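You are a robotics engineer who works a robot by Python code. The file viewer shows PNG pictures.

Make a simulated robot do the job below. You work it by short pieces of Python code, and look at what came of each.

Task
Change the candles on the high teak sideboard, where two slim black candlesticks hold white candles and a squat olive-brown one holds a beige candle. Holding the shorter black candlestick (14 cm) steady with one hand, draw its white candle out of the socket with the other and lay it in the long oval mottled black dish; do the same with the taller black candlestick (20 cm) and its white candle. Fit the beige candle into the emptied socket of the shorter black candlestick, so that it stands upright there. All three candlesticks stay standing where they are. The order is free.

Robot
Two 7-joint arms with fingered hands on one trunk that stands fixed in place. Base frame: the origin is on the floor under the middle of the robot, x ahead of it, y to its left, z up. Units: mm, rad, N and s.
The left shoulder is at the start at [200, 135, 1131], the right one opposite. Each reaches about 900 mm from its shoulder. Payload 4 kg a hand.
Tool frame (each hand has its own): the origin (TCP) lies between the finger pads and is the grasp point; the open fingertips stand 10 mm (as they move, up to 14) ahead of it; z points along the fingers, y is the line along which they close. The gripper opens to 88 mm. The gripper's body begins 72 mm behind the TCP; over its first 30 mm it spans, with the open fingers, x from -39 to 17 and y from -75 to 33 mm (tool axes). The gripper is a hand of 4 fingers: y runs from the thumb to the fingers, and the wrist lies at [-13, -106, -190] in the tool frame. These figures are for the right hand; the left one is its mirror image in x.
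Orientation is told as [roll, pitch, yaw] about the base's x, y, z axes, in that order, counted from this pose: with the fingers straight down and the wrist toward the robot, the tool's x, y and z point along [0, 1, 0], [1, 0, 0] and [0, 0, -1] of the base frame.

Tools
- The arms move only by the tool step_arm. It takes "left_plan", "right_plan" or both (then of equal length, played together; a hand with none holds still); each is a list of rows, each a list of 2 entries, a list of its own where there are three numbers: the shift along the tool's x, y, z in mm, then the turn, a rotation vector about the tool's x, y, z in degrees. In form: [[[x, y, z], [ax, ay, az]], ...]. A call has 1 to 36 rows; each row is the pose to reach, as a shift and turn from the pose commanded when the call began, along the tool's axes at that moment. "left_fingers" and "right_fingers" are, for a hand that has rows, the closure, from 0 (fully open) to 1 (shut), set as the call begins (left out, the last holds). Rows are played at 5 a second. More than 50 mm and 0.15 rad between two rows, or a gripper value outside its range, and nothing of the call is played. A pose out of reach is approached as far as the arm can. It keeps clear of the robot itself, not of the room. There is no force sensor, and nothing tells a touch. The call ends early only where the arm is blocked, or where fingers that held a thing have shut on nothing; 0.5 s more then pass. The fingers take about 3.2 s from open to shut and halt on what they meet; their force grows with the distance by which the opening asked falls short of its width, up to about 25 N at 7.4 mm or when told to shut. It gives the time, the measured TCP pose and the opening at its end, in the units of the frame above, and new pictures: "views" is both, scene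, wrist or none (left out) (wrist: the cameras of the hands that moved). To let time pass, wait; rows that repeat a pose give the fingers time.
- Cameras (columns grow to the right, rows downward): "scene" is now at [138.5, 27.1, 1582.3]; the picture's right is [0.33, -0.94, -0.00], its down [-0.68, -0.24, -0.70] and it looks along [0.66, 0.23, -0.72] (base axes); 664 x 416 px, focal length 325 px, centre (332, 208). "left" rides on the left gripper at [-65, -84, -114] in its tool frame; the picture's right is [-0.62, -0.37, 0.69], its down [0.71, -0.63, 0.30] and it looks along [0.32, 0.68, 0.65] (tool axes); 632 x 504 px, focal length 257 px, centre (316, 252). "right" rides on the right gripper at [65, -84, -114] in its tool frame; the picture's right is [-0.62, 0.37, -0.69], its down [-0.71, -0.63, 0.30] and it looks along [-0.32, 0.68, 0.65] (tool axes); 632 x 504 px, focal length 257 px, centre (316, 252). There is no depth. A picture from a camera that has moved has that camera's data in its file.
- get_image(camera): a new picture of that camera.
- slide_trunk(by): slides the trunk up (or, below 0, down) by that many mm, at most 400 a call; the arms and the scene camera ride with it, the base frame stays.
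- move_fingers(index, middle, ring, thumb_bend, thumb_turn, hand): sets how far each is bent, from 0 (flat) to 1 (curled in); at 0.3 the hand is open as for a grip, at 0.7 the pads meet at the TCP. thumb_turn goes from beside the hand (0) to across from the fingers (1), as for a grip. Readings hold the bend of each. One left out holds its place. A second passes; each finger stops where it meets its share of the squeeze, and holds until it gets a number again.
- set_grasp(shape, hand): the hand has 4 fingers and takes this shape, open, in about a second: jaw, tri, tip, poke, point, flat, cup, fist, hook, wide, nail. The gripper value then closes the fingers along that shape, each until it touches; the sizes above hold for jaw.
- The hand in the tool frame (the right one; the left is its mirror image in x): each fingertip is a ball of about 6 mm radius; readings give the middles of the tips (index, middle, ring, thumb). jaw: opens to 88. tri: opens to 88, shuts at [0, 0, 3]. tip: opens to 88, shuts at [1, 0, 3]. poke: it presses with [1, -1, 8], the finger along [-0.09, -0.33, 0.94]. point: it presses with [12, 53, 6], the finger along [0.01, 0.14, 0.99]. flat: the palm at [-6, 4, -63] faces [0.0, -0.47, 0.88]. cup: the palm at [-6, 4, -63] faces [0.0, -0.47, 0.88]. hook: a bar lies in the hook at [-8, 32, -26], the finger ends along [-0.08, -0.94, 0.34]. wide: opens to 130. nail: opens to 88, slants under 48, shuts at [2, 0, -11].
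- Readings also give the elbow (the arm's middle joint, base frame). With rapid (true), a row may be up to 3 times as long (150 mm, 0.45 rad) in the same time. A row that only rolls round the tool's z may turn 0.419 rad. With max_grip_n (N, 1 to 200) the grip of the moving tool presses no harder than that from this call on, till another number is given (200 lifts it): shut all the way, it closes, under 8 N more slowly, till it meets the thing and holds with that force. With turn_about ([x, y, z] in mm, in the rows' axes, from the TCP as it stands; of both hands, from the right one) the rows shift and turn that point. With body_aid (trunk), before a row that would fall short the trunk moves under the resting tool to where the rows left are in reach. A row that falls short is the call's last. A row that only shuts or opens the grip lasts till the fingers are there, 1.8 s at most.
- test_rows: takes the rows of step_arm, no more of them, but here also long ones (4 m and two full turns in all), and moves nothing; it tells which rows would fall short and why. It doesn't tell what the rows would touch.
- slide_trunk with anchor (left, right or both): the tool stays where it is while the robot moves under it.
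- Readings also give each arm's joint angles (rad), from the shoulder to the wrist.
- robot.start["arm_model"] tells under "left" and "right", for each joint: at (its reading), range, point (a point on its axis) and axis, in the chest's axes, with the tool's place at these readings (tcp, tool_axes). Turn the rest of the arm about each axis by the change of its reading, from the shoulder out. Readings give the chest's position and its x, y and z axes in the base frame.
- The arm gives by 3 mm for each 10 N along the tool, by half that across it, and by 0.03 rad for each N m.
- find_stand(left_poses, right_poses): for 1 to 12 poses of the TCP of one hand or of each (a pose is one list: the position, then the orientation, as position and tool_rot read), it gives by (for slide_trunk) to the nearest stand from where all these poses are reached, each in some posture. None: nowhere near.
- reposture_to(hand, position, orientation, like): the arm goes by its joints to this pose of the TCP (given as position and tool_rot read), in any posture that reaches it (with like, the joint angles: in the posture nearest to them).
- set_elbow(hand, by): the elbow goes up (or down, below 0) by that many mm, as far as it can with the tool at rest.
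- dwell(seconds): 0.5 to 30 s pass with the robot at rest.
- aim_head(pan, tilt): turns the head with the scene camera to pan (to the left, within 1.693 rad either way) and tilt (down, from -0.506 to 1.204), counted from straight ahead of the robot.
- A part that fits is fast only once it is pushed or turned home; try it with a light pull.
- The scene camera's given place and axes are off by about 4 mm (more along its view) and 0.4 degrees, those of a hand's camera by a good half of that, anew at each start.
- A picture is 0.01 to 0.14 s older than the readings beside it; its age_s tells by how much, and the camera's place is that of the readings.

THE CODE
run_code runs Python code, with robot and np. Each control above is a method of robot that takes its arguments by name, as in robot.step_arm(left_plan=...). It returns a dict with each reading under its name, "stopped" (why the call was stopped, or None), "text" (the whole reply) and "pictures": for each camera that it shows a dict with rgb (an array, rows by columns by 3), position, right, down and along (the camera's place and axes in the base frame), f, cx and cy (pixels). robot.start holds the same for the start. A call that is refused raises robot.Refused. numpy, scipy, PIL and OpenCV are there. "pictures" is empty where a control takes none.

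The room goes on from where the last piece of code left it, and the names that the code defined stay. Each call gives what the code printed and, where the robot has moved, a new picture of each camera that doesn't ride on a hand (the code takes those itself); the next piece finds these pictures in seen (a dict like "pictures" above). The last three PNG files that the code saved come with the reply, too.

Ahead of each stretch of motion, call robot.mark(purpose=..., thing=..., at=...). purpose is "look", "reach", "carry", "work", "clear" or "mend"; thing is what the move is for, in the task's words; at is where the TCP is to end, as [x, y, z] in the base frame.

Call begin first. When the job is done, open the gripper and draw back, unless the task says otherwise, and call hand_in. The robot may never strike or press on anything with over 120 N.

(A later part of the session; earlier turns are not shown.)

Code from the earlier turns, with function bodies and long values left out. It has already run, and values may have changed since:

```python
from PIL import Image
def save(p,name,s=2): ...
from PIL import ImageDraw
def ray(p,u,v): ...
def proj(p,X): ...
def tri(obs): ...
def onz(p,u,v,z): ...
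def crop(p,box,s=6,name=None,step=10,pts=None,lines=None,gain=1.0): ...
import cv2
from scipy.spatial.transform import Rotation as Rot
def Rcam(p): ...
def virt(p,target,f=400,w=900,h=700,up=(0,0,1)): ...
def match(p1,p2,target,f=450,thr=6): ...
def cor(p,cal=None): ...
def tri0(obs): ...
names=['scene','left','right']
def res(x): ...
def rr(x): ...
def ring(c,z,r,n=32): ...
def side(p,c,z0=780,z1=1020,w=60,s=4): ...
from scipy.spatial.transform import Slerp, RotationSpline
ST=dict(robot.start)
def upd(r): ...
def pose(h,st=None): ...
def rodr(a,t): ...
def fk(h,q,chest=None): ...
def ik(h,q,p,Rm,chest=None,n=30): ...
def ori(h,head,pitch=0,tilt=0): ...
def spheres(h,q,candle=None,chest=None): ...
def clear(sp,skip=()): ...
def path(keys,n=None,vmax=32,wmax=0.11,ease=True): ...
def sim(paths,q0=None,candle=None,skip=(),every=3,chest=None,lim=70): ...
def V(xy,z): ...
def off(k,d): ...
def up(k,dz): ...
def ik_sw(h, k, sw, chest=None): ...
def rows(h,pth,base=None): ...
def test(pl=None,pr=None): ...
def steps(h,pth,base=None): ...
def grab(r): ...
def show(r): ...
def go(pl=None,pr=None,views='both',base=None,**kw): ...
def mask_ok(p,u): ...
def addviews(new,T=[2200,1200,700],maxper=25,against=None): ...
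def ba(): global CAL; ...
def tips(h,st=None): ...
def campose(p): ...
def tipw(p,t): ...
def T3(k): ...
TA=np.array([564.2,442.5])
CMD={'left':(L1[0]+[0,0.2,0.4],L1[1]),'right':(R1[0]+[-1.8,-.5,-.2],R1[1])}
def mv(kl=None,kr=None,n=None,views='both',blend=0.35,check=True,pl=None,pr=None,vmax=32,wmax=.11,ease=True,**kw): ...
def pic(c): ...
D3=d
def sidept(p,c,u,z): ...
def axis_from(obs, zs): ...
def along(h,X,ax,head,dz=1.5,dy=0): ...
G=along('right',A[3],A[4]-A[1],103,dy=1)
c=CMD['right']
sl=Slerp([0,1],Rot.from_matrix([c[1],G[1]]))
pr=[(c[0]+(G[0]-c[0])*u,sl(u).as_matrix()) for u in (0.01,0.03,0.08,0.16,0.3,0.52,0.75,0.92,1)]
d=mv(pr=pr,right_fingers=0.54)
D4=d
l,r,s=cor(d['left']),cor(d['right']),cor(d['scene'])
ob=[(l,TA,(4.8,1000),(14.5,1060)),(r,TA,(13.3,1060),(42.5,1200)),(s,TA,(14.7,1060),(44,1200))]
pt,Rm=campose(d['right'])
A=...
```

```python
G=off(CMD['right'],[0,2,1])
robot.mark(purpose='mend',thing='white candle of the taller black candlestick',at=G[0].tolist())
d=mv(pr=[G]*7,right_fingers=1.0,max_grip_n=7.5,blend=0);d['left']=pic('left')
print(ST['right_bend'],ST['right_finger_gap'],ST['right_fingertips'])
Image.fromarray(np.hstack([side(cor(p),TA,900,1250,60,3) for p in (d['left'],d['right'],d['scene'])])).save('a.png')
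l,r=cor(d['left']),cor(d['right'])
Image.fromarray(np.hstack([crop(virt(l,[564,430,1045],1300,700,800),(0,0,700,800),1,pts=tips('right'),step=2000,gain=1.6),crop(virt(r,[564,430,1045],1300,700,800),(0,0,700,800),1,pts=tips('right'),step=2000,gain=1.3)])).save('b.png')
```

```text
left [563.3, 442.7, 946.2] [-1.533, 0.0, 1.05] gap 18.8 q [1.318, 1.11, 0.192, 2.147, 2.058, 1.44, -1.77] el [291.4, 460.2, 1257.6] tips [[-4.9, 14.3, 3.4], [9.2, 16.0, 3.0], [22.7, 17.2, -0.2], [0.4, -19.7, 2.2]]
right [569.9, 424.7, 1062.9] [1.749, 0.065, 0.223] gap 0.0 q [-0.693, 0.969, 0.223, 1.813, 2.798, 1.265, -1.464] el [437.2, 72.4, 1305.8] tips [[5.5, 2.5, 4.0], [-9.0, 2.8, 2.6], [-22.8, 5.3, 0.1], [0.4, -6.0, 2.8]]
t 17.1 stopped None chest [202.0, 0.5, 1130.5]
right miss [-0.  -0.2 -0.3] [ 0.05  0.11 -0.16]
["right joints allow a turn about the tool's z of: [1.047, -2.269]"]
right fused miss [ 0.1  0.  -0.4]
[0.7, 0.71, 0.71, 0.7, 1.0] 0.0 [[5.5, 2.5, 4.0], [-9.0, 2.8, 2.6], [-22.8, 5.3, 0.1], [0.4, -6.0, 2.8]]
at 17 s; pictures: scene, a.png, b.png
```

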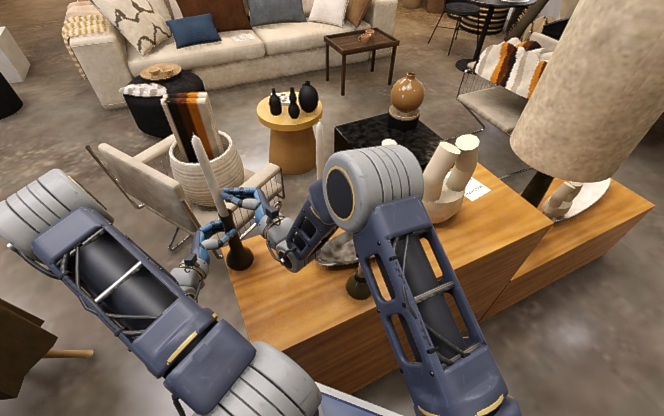

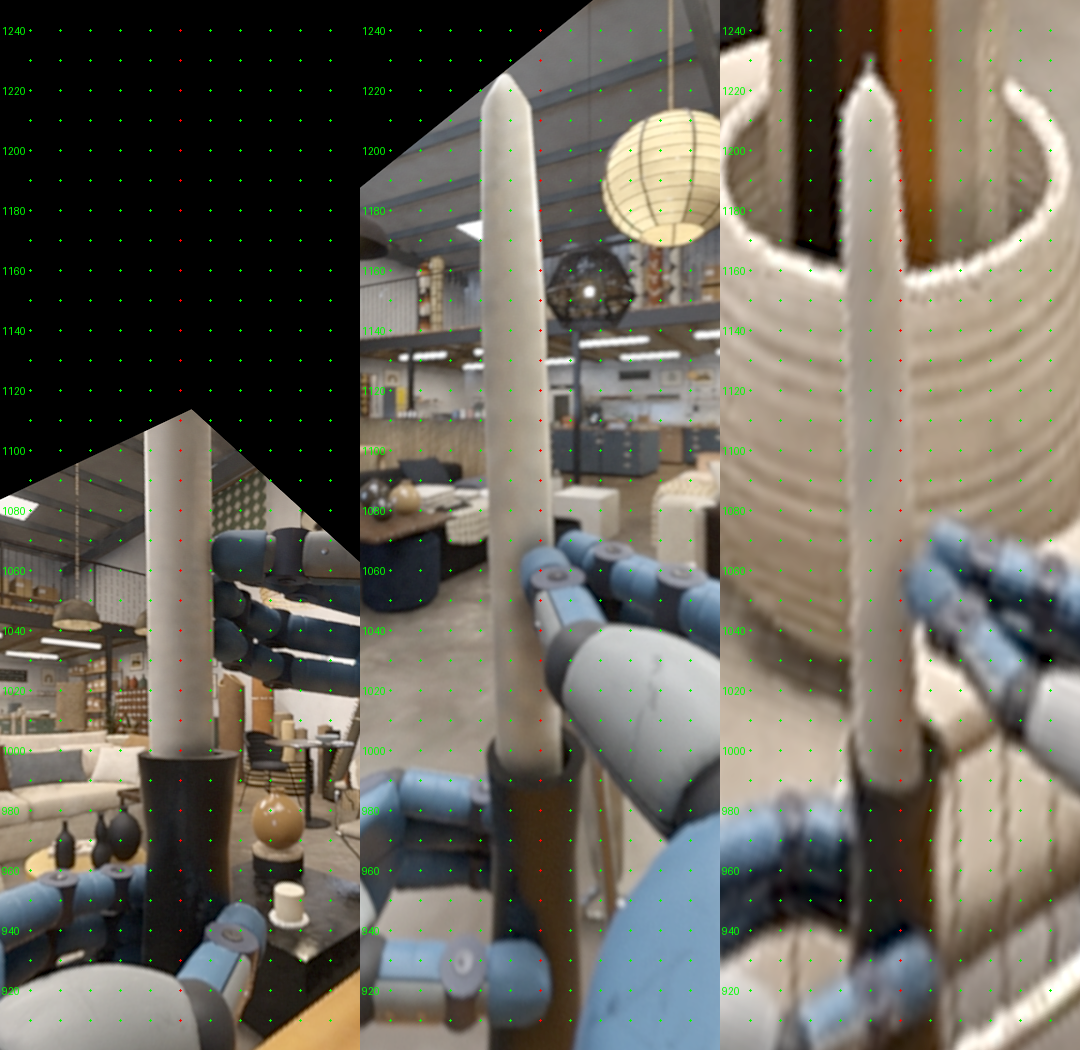

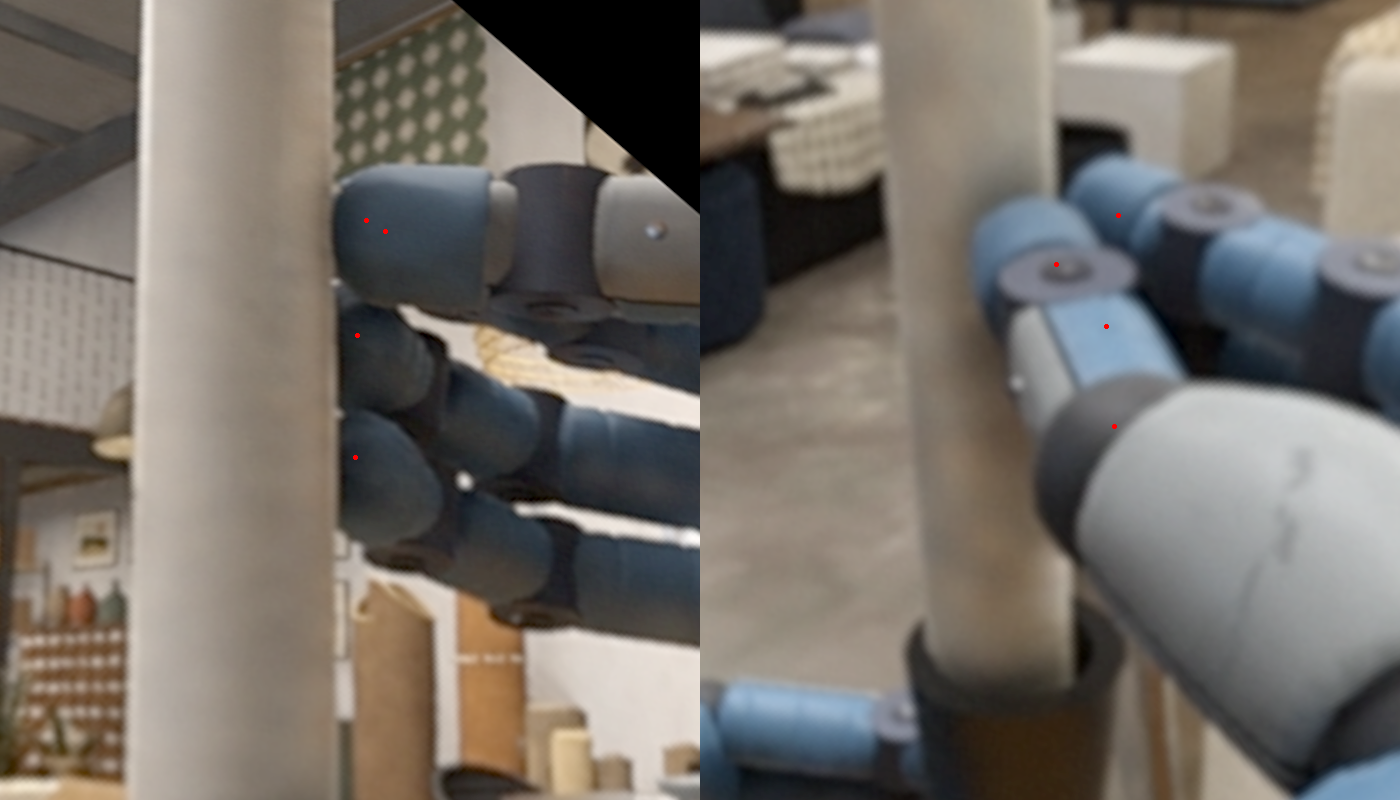

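```python
D5=d
def plan_view(p,x,tool=None,s=6,yr=(-60,65),zr=(-80,35),st=None,h='right'):
    pt,Rm=tool or campose(p)
    Y,Z=np.meshgrid(np.arange(yr[0],yr[1],1/s),np.arange(zr[1],zr[0],-1/s))
    X=pt+np.stack([0*Y+x,Y,Z],-1)@Rm.T;uv=proj(cor(p),X).astype(np.float32)-.5
    a=cv2.remap(p['rgb'],uv[...,0],uv[...,1],cv2.INTER_CUBIC);a=(255*(a/255.)**.75).astype(np.uint8)
    im=Image.fromarray(a);dr=ImageDraw.Draw(im)
    for z in range(-80,zr[1],10):
        dr.text((2,(zr[1]-z)*s-5),str(z),fill=(0,255,0))
        for y in range(-50,yr[1],10):
            dr.ellipse([(y-yr[0])*s-1,(zr[1]-z)*s-1,(y-yr[0])*s+1,(zr[1]-z)*s+1],fill=(255,0,0) if y==0 or z==0 else (0,255,0))
    return np.array(im)
Image.fromarray(np.vstack([np.hstack([plan_view(D4['right'],10),plan_view(D5['right'],10)]),np.hstack([plan_view(D3['right'],10),plan_view(D5['left'],-10)])])).save('a.png')
Image.fromarray(np.vstack([np.hstack([plan_view(D4['scene'],3,campose(D4['right'])),plan_view(D5['scene'],3,campose(D5['right']))]),np.hstack([plan_view(D3['scene'],3,campose(D3['right'])),plan_view(D5['scene'],-3,campose(D5['left']))])])).save('b.png')
l,r,s=cor(d['left']),cor(d['right']),cor(d['scene'])
ob=[(l,TA,(0.5,1000),(-0.8,1100)),(r,TA,(-3.7,1000),(-11,1200)),(s,TA,(-4,1000),(-10,1200))]
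A=axis_from(ob,[978,998,1040,1063,1200]);print(np.round(A,1))
print(np.round(axis_from([(l,TA,(2.8,997),(2.3,960)),(r,TA,(-1.3,997),(-2.3,950))],[800,945,998]),1))
```

```text
[[ 560.3  441.8  978. ]
 [ 559.6  442.   998. ]
 [ 558.2  442.4 1040. ]
 [ 557.4  442.6 1063. ]
 [ 552.6  443.8 1200. ]]
[[558.2 441.8 800. ]
 [560.9 440.1 945. ]
 [561.9 439.5 998. ]]
at 17 s; pictures: a.png, b.png
```

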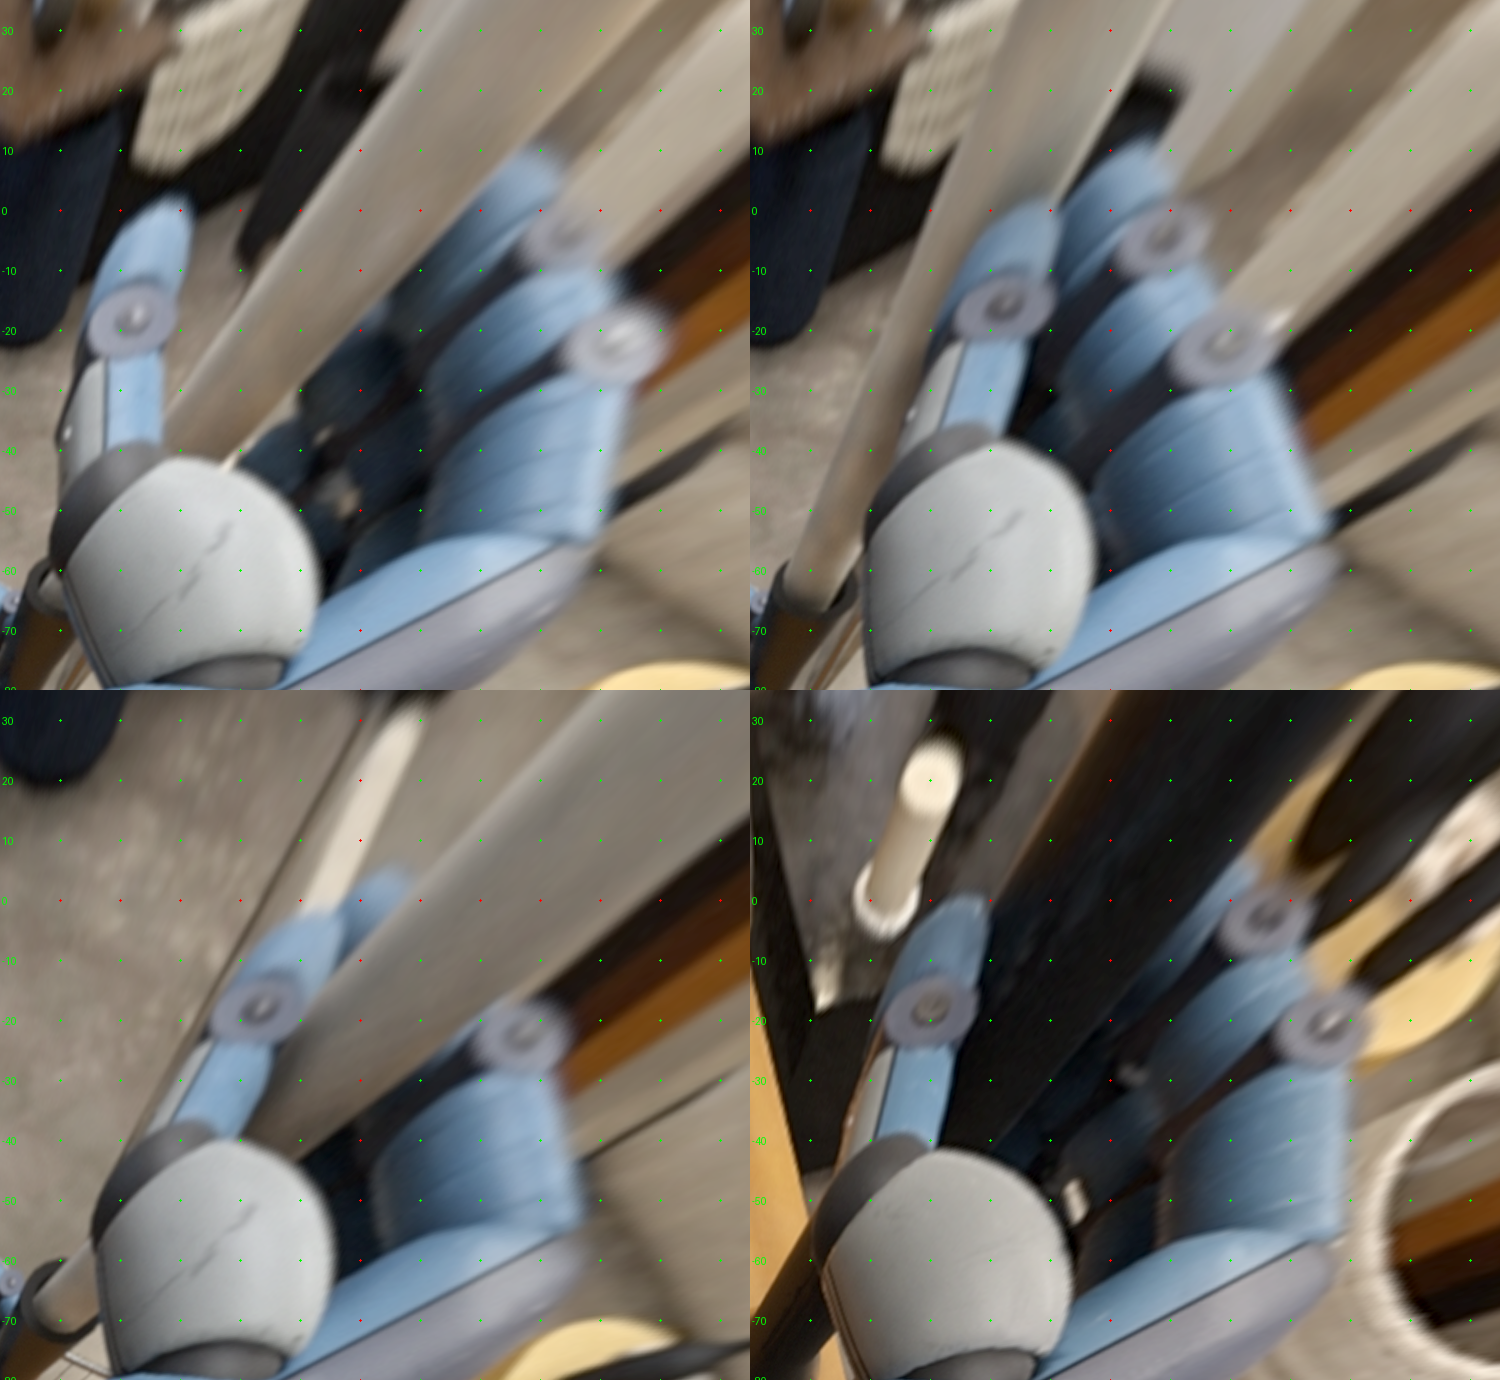

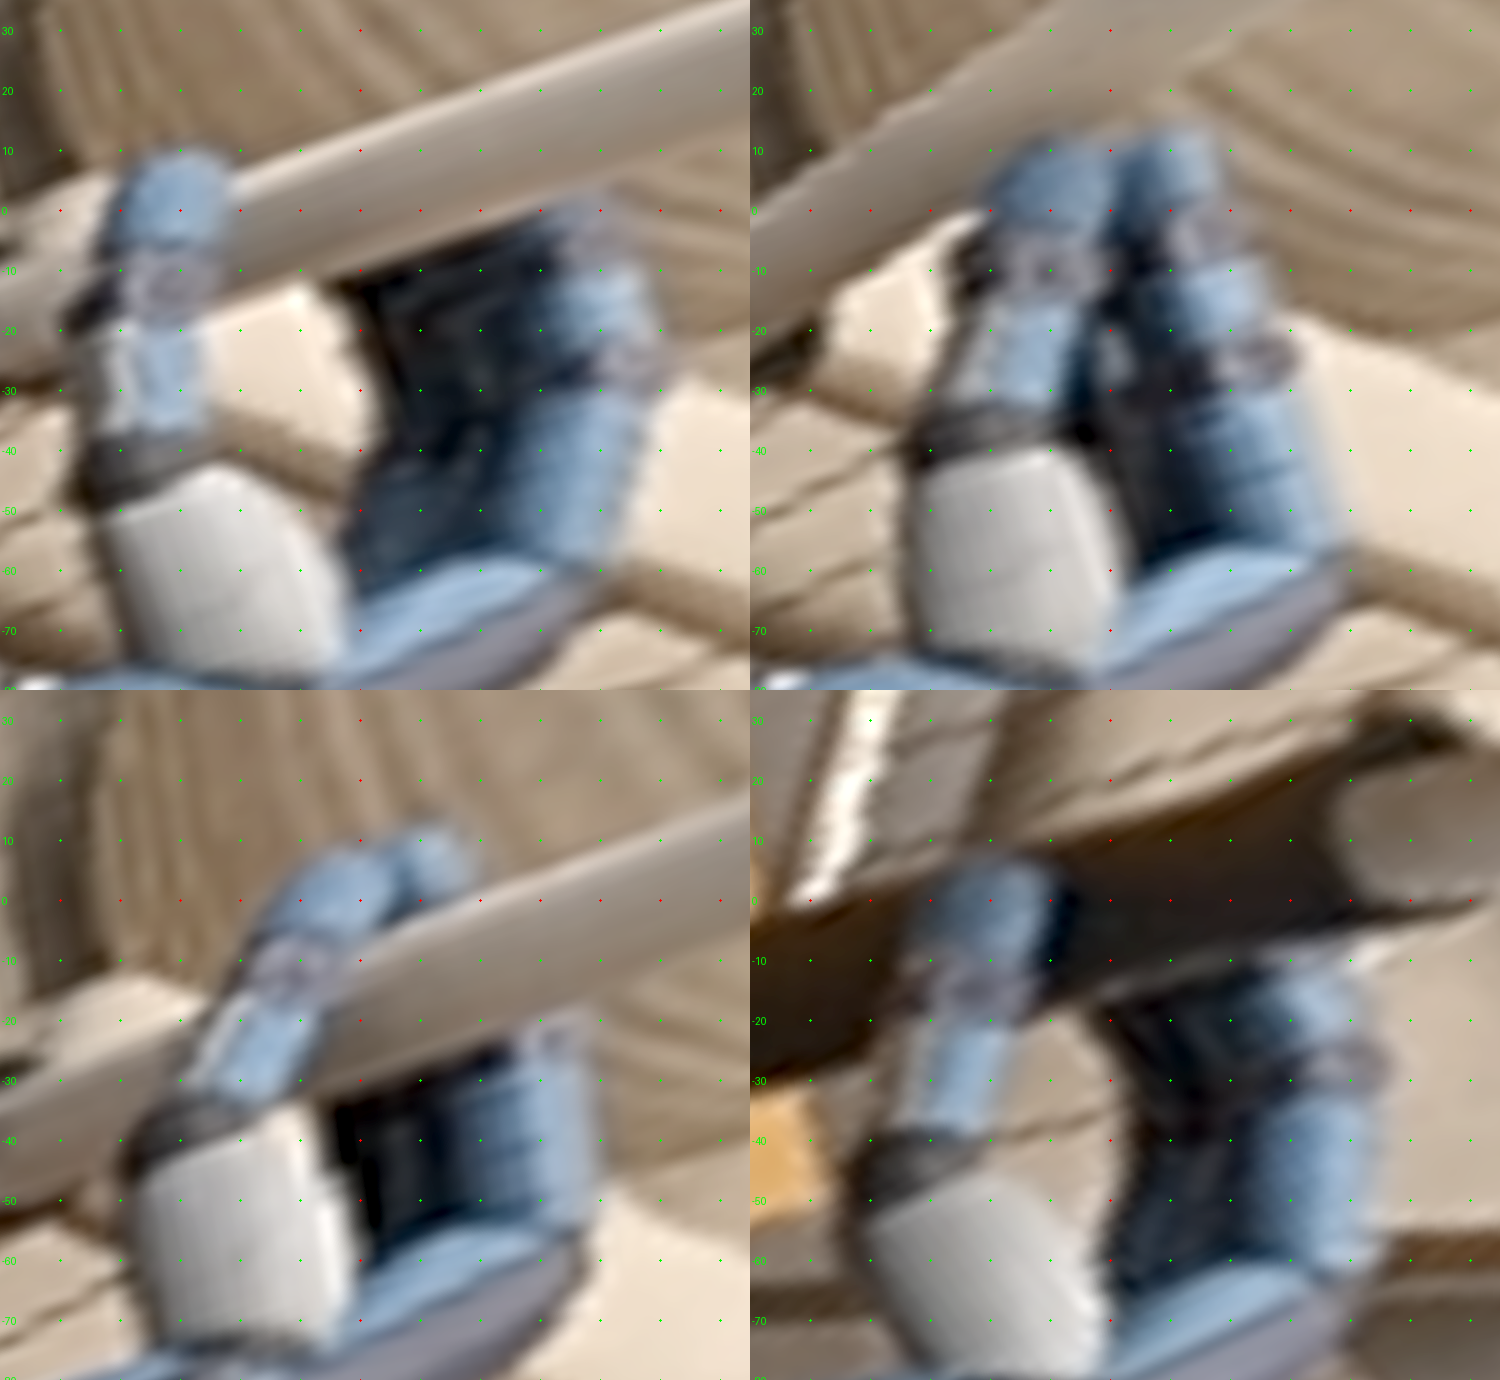

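```python
GP=np.array([0,5,-45.])
G=off((np.array([562.3,440.6,1102.]),ori('right',108)),-GP)
robot.mark(purpose='mend',thing='white candle of the taller black candlestick',at=G[0].tolist())
c=CMD['right'];m=off(G,[-6,3,-70])
pr=path([c,m],7,ease=False)+path([m,G],7)
sim({'right':pr},every=7)
d=mv(pr=pr,right_fingers=0.33);d['left']=pic('left')
Image.fromarray(np.hstack([side(cor(p),TA,900,1250,60,3) for p in (d['left'],d['right'],d['scene'])])).save('a.png')
Image.fromarray(np.hstack([d['left']['rgb'],d['right']['rgb']])).save('b.png')
Image.fromarray(np.hstack([plan_view(d['right'],10),plan_view(d['scene'],3,campose(d['right']))])).save('c.png')
```

```text
6 r [ 568.  416. 1096.] q [-0.68  0.83  0.16  1.84  2.64  1.09 -1.45] el [ 422.   53. 1348.] err 0 dq 0.03
13 r [ 544.  482. 1102.] q [-0.79  0.87  0.19  1.7   2.76  0.98 -1.5 ] el [ 406.   84. 1335.] err 0 dq 0.01
  clear {('right', 'tall'): (55, 'fing', 0), ('right', 'tallc'): (-5, 'hand', 13), 'self': (79, 'fing', 'hand', 0), ('right', 'beige'): (58, 'fore', 6)}
left [563.3, 442.7, 946.2] [-1.533, -0.001, 1.05] gap 18.8 q [1.318, 1.11, 0.192, 2.147, 2.058, 1.44, -1.77] el [291.4, 460.2, 1257.6] tips [[-4.9, 14.3, 3.4], [9.2, 16.0, 3.0], [22.7, 17.2, -0.2], [0.4, -19.7, 2.2]]
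right [543.2, 481.1, 1103.4] [1.574, -0.003, 0.319] gap 60.8 q [-0.796, 0.867, 0.188, 1.709, 2.754, 0.99, -1.501] el [405.7, 82.7, 1337.9] tips [[5.0, 35.3, 2.8], [-8.6, 36.3, 2.9], [-22.5, 36.2, 0.0], [-0.3, -36.1, 2.8]]
t 20.2 stopped None chest [202.0, 0.5, 1130.5]
right miss [-0.4 -0.8  1.4] [ 0.23 -0.11  0.28]
["right joints allow a turn about the tool's z of: [2.967, -2.618]"]
right fused miss [-1.1  0.   0.8]
at 20 s; pictures: scene, a.png, b.png, c.png
```

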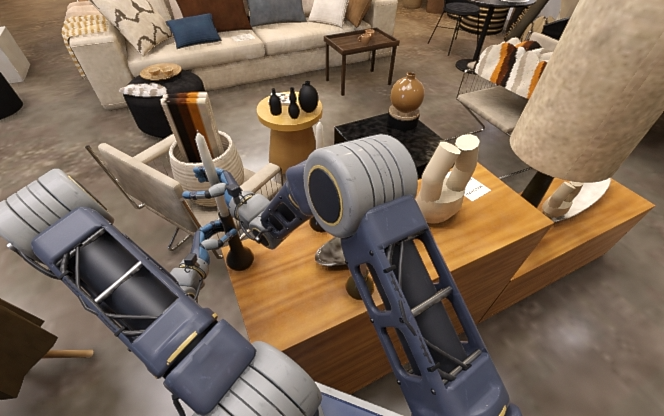

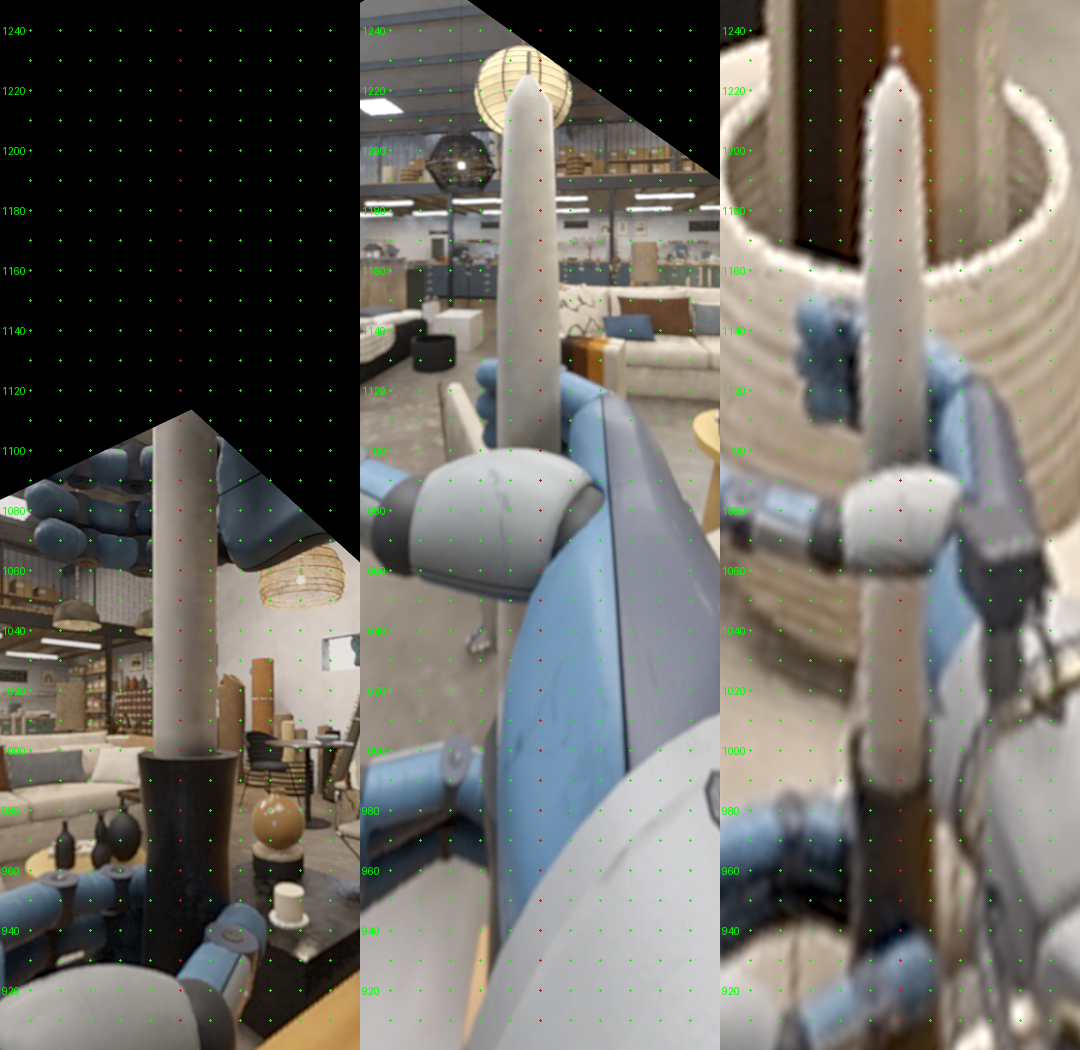

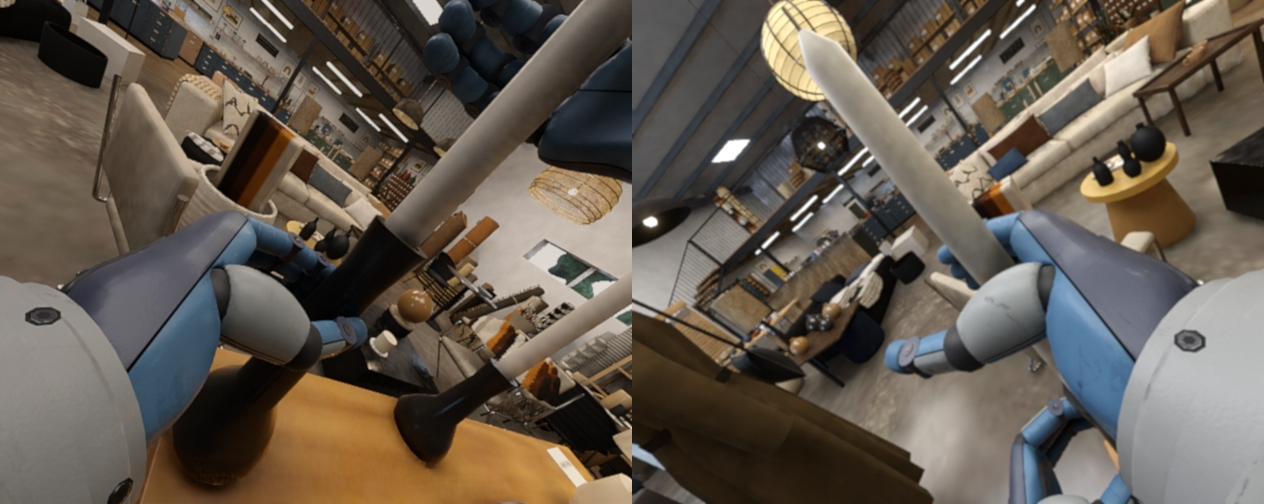

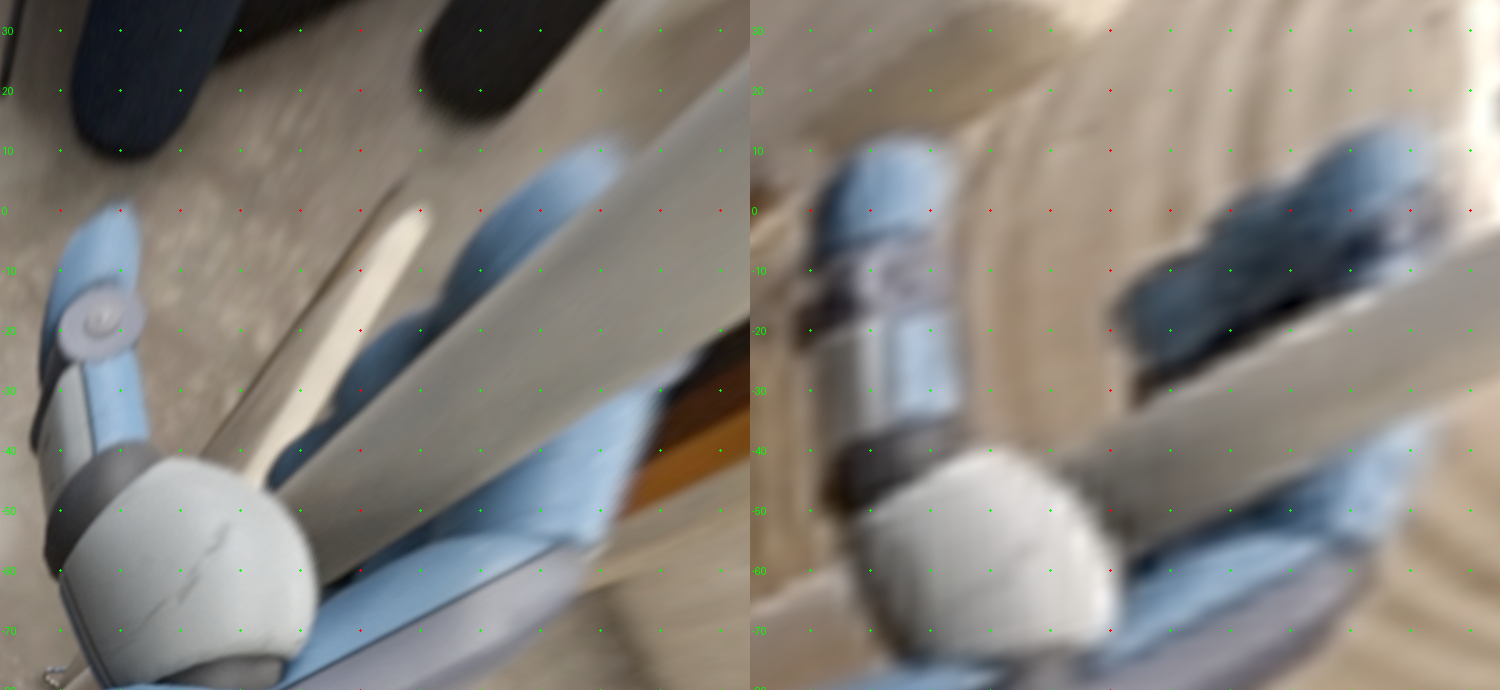

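```python
D6=d
def fing(h,**kw):
    r=upd(robot.move_fingers(hand=h,**kw));print(r['time_s'],r['stopped'],r[h+'_bend'],r[h+'_finger_gap'],r[h+'_fingertips'],r[h+'_position']);return r
def dwell(t,h='right'):
    r=upd(robot.dwell(seconds=t));print(r['time_s'],r[h+'_bend'],r[h+'_finger_gap'],r[h+'_fingertips'],r[h+'_position']);return r
def pics(): return {c:pic(c) for c in names}
def look(d,c,z0,z1):
    Image.fromarray(np.hstack([side(cor(p),c,z0,z1,60,3) for p in (d['left'],d['right'],d['scene'])])).save('a.png')
    Image.fromarray(np.hstack([d['left']['rgb'],d['right']['rgb']])).save('b.png')
    Image.fromarray(np.hstack([plan_view(d['right'],10),plan_view(d['scene'],3,campose(d['right']))])).save('c.png')
r=fing('right',index=1.0,middle=1.0,ring=1.0)
d=pics();print(ST['time_s'],ST['right_bend'],ST['right_fingertips'])
look(d,TA,900,1250)
```

```text
21.5 None [0.56, 0.58, 0.58, 0.42, 0.99] 41.6 [[7.8, 19.9, 3.7], [-8.5, 20.8, 1.7], [-25.3, 20.2, -0.8], [-0.3, -36.1, 2.8]] [543.6, 481.5, 1103.0]
21.5 [0.56, 0.58, 0.58, 0.42, 0.99] [[7.8, 19.9, 3.7], [-8.5, 20.8, 1.7], [-25.3, 20.2, -0.8], [-0.3, -36.1, 2.8]]
at 21 s; pictures: scene, a.png, b.png, c.png
```

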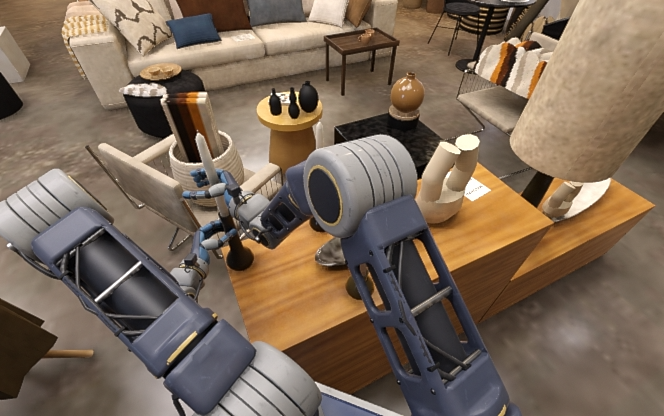

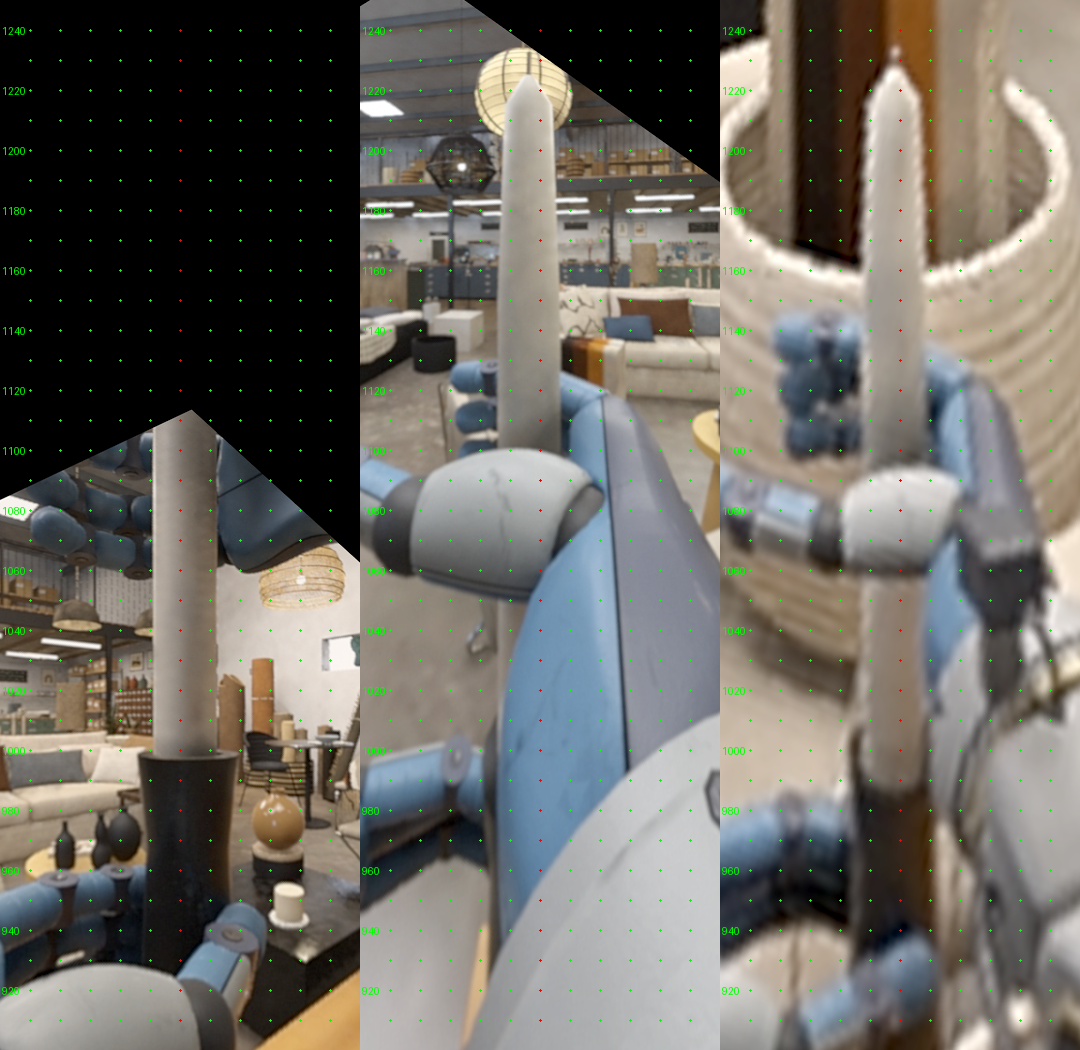

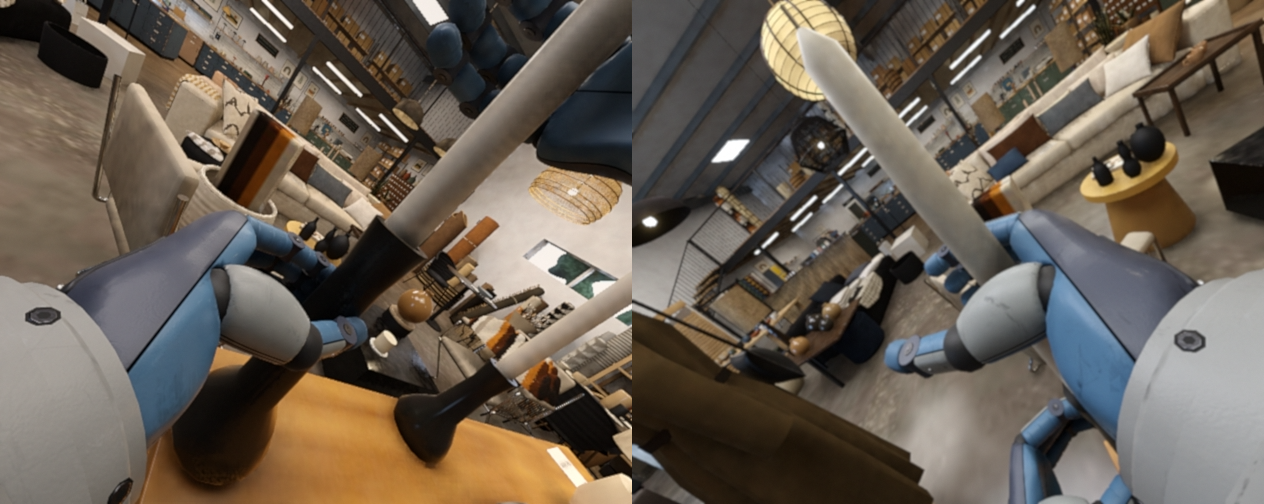

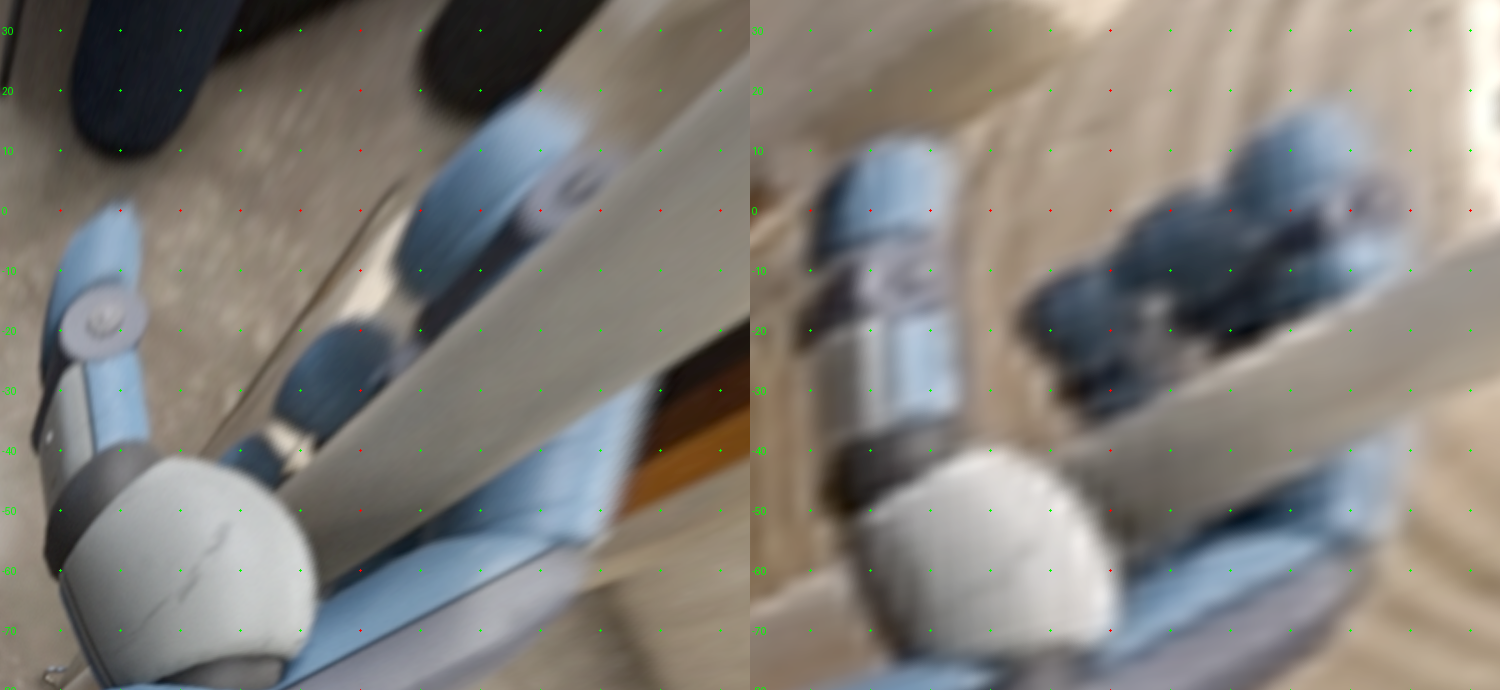

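```python
for i in range(4):
    b=list(ST['right_bend']);dwell(0.8)
    if np.abs(np.array(b)-ST['right_bend']).max()<0.015: break
d=pics();look(d,TA,900,1250)
```

```text
22.3 [0.7, 0.71, 0.7, 0.44, 0.99] 30.0 [[7.0, 8.4, 1.3], [-8.6, 10.6, -3.9], [-22.5, 9.7, -4.9], [-0.3, -36.1, 2.8]] [543.6, 481.5, 1103.0]
23.1 [0.75, 0.76, 0.75, 0.47, 0.99] 19.4 [[5.4, -3.4, -4.1], [-8.5, 0.9, -9.3], [-22.6, -0.6, -9.9], [-0.3, -36.1, 2.8]] [543.6, 481.5, 1103.0]
23.9 [0.8, 0.81, 0.8, 0.5, 0.99] 13.7 [[4.5, -11.2, -10.1], [-8.1, -6.3, -17.2], [-21.2, -7.5, -16.9], [-0.3, -36.1, 2.8]] [543.6, 481.5, 1103.0]
24.7 [0.81, 0.86, 0.84, 0.41, 1.0] 14.3 [[2.8, -13.3, -13.8], [-8.1, -11.6, -23.7], [-20.2, -13.5, -23.8], [-0.3, -36.1, 2.8]] [543.6, 481.5, 1103.0]
at 25 s; pictures: scene, a.png, b.png, c.png
```

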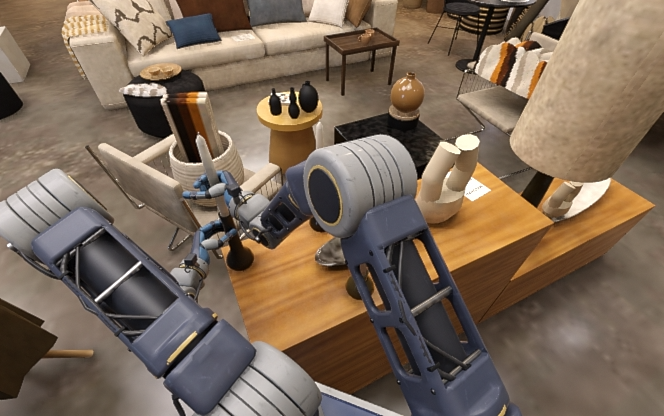

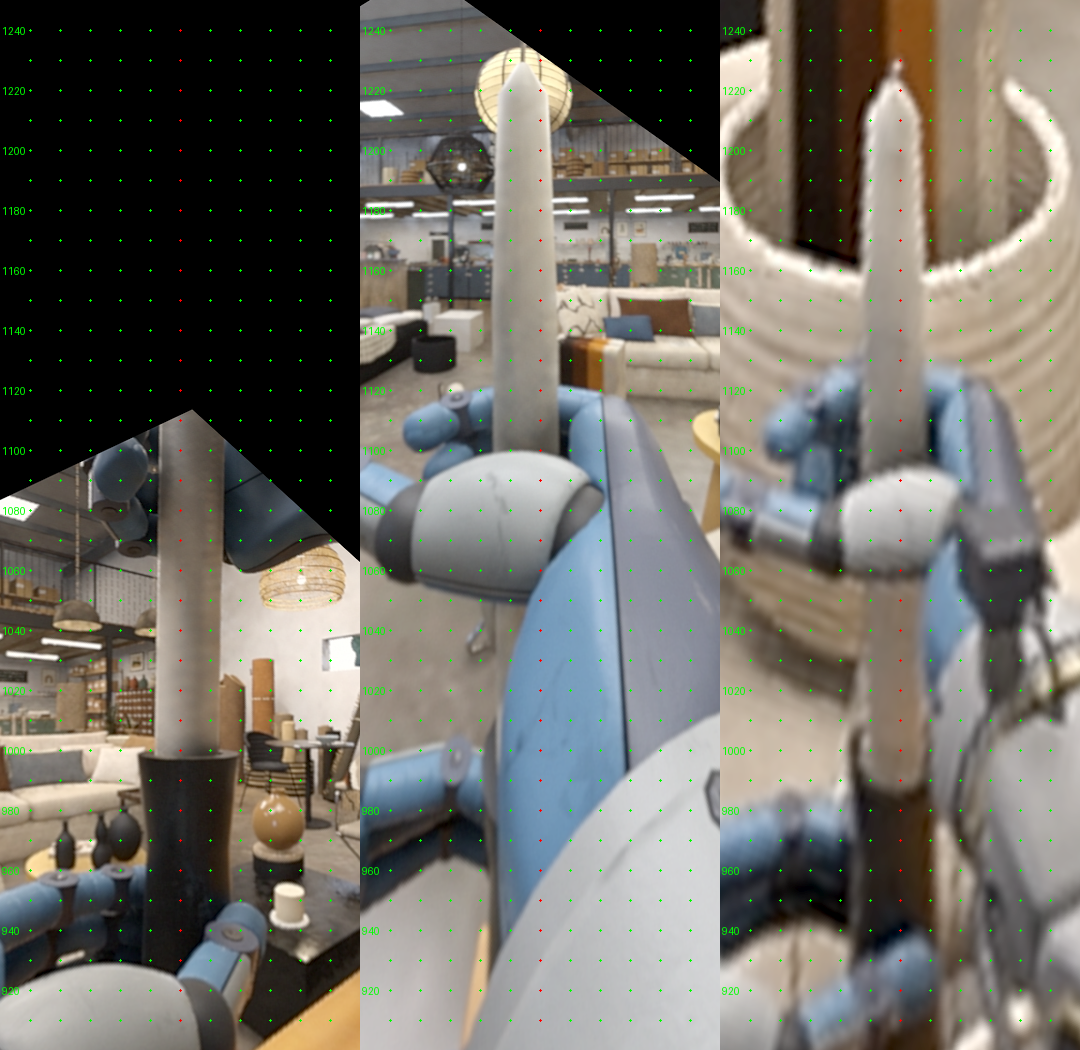

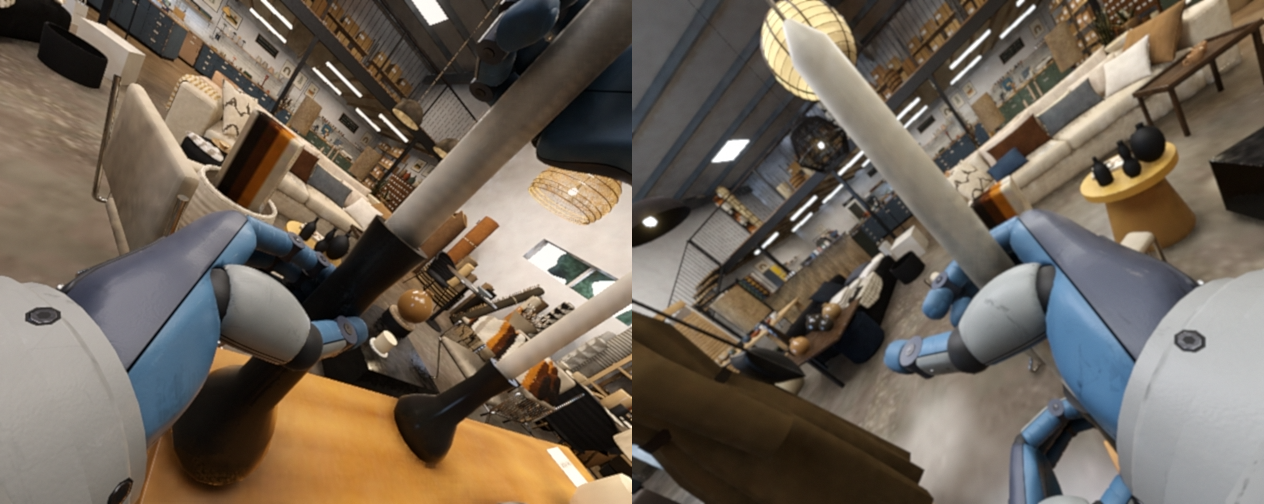

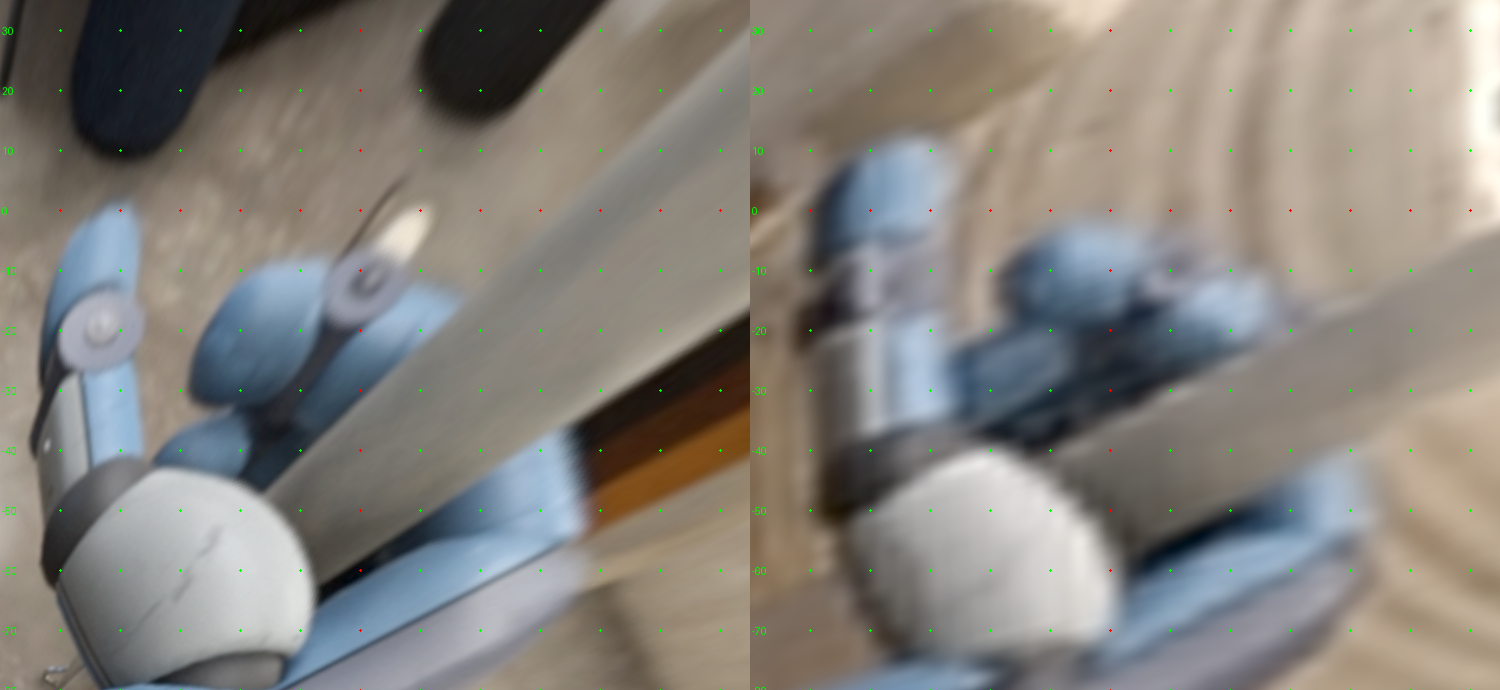

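```python
d=pics();print(ST['time_s'],ST['right_bend'],ST['right_fingertips'],ST['right_finger_gap'])
look(d,TA,900,1250)
```

```text
24.7 [0.81, 0.86, 0.84, 0.41, 1.0] [[2.8, -13.3, -13.8], [-8.1, -11.6, -23.7], [-20.2, -13.5, -23.8], [-0.3, -36.1, 2.8]] 14.3
at 25 s; pictures: a.png, b.png, c.png
```

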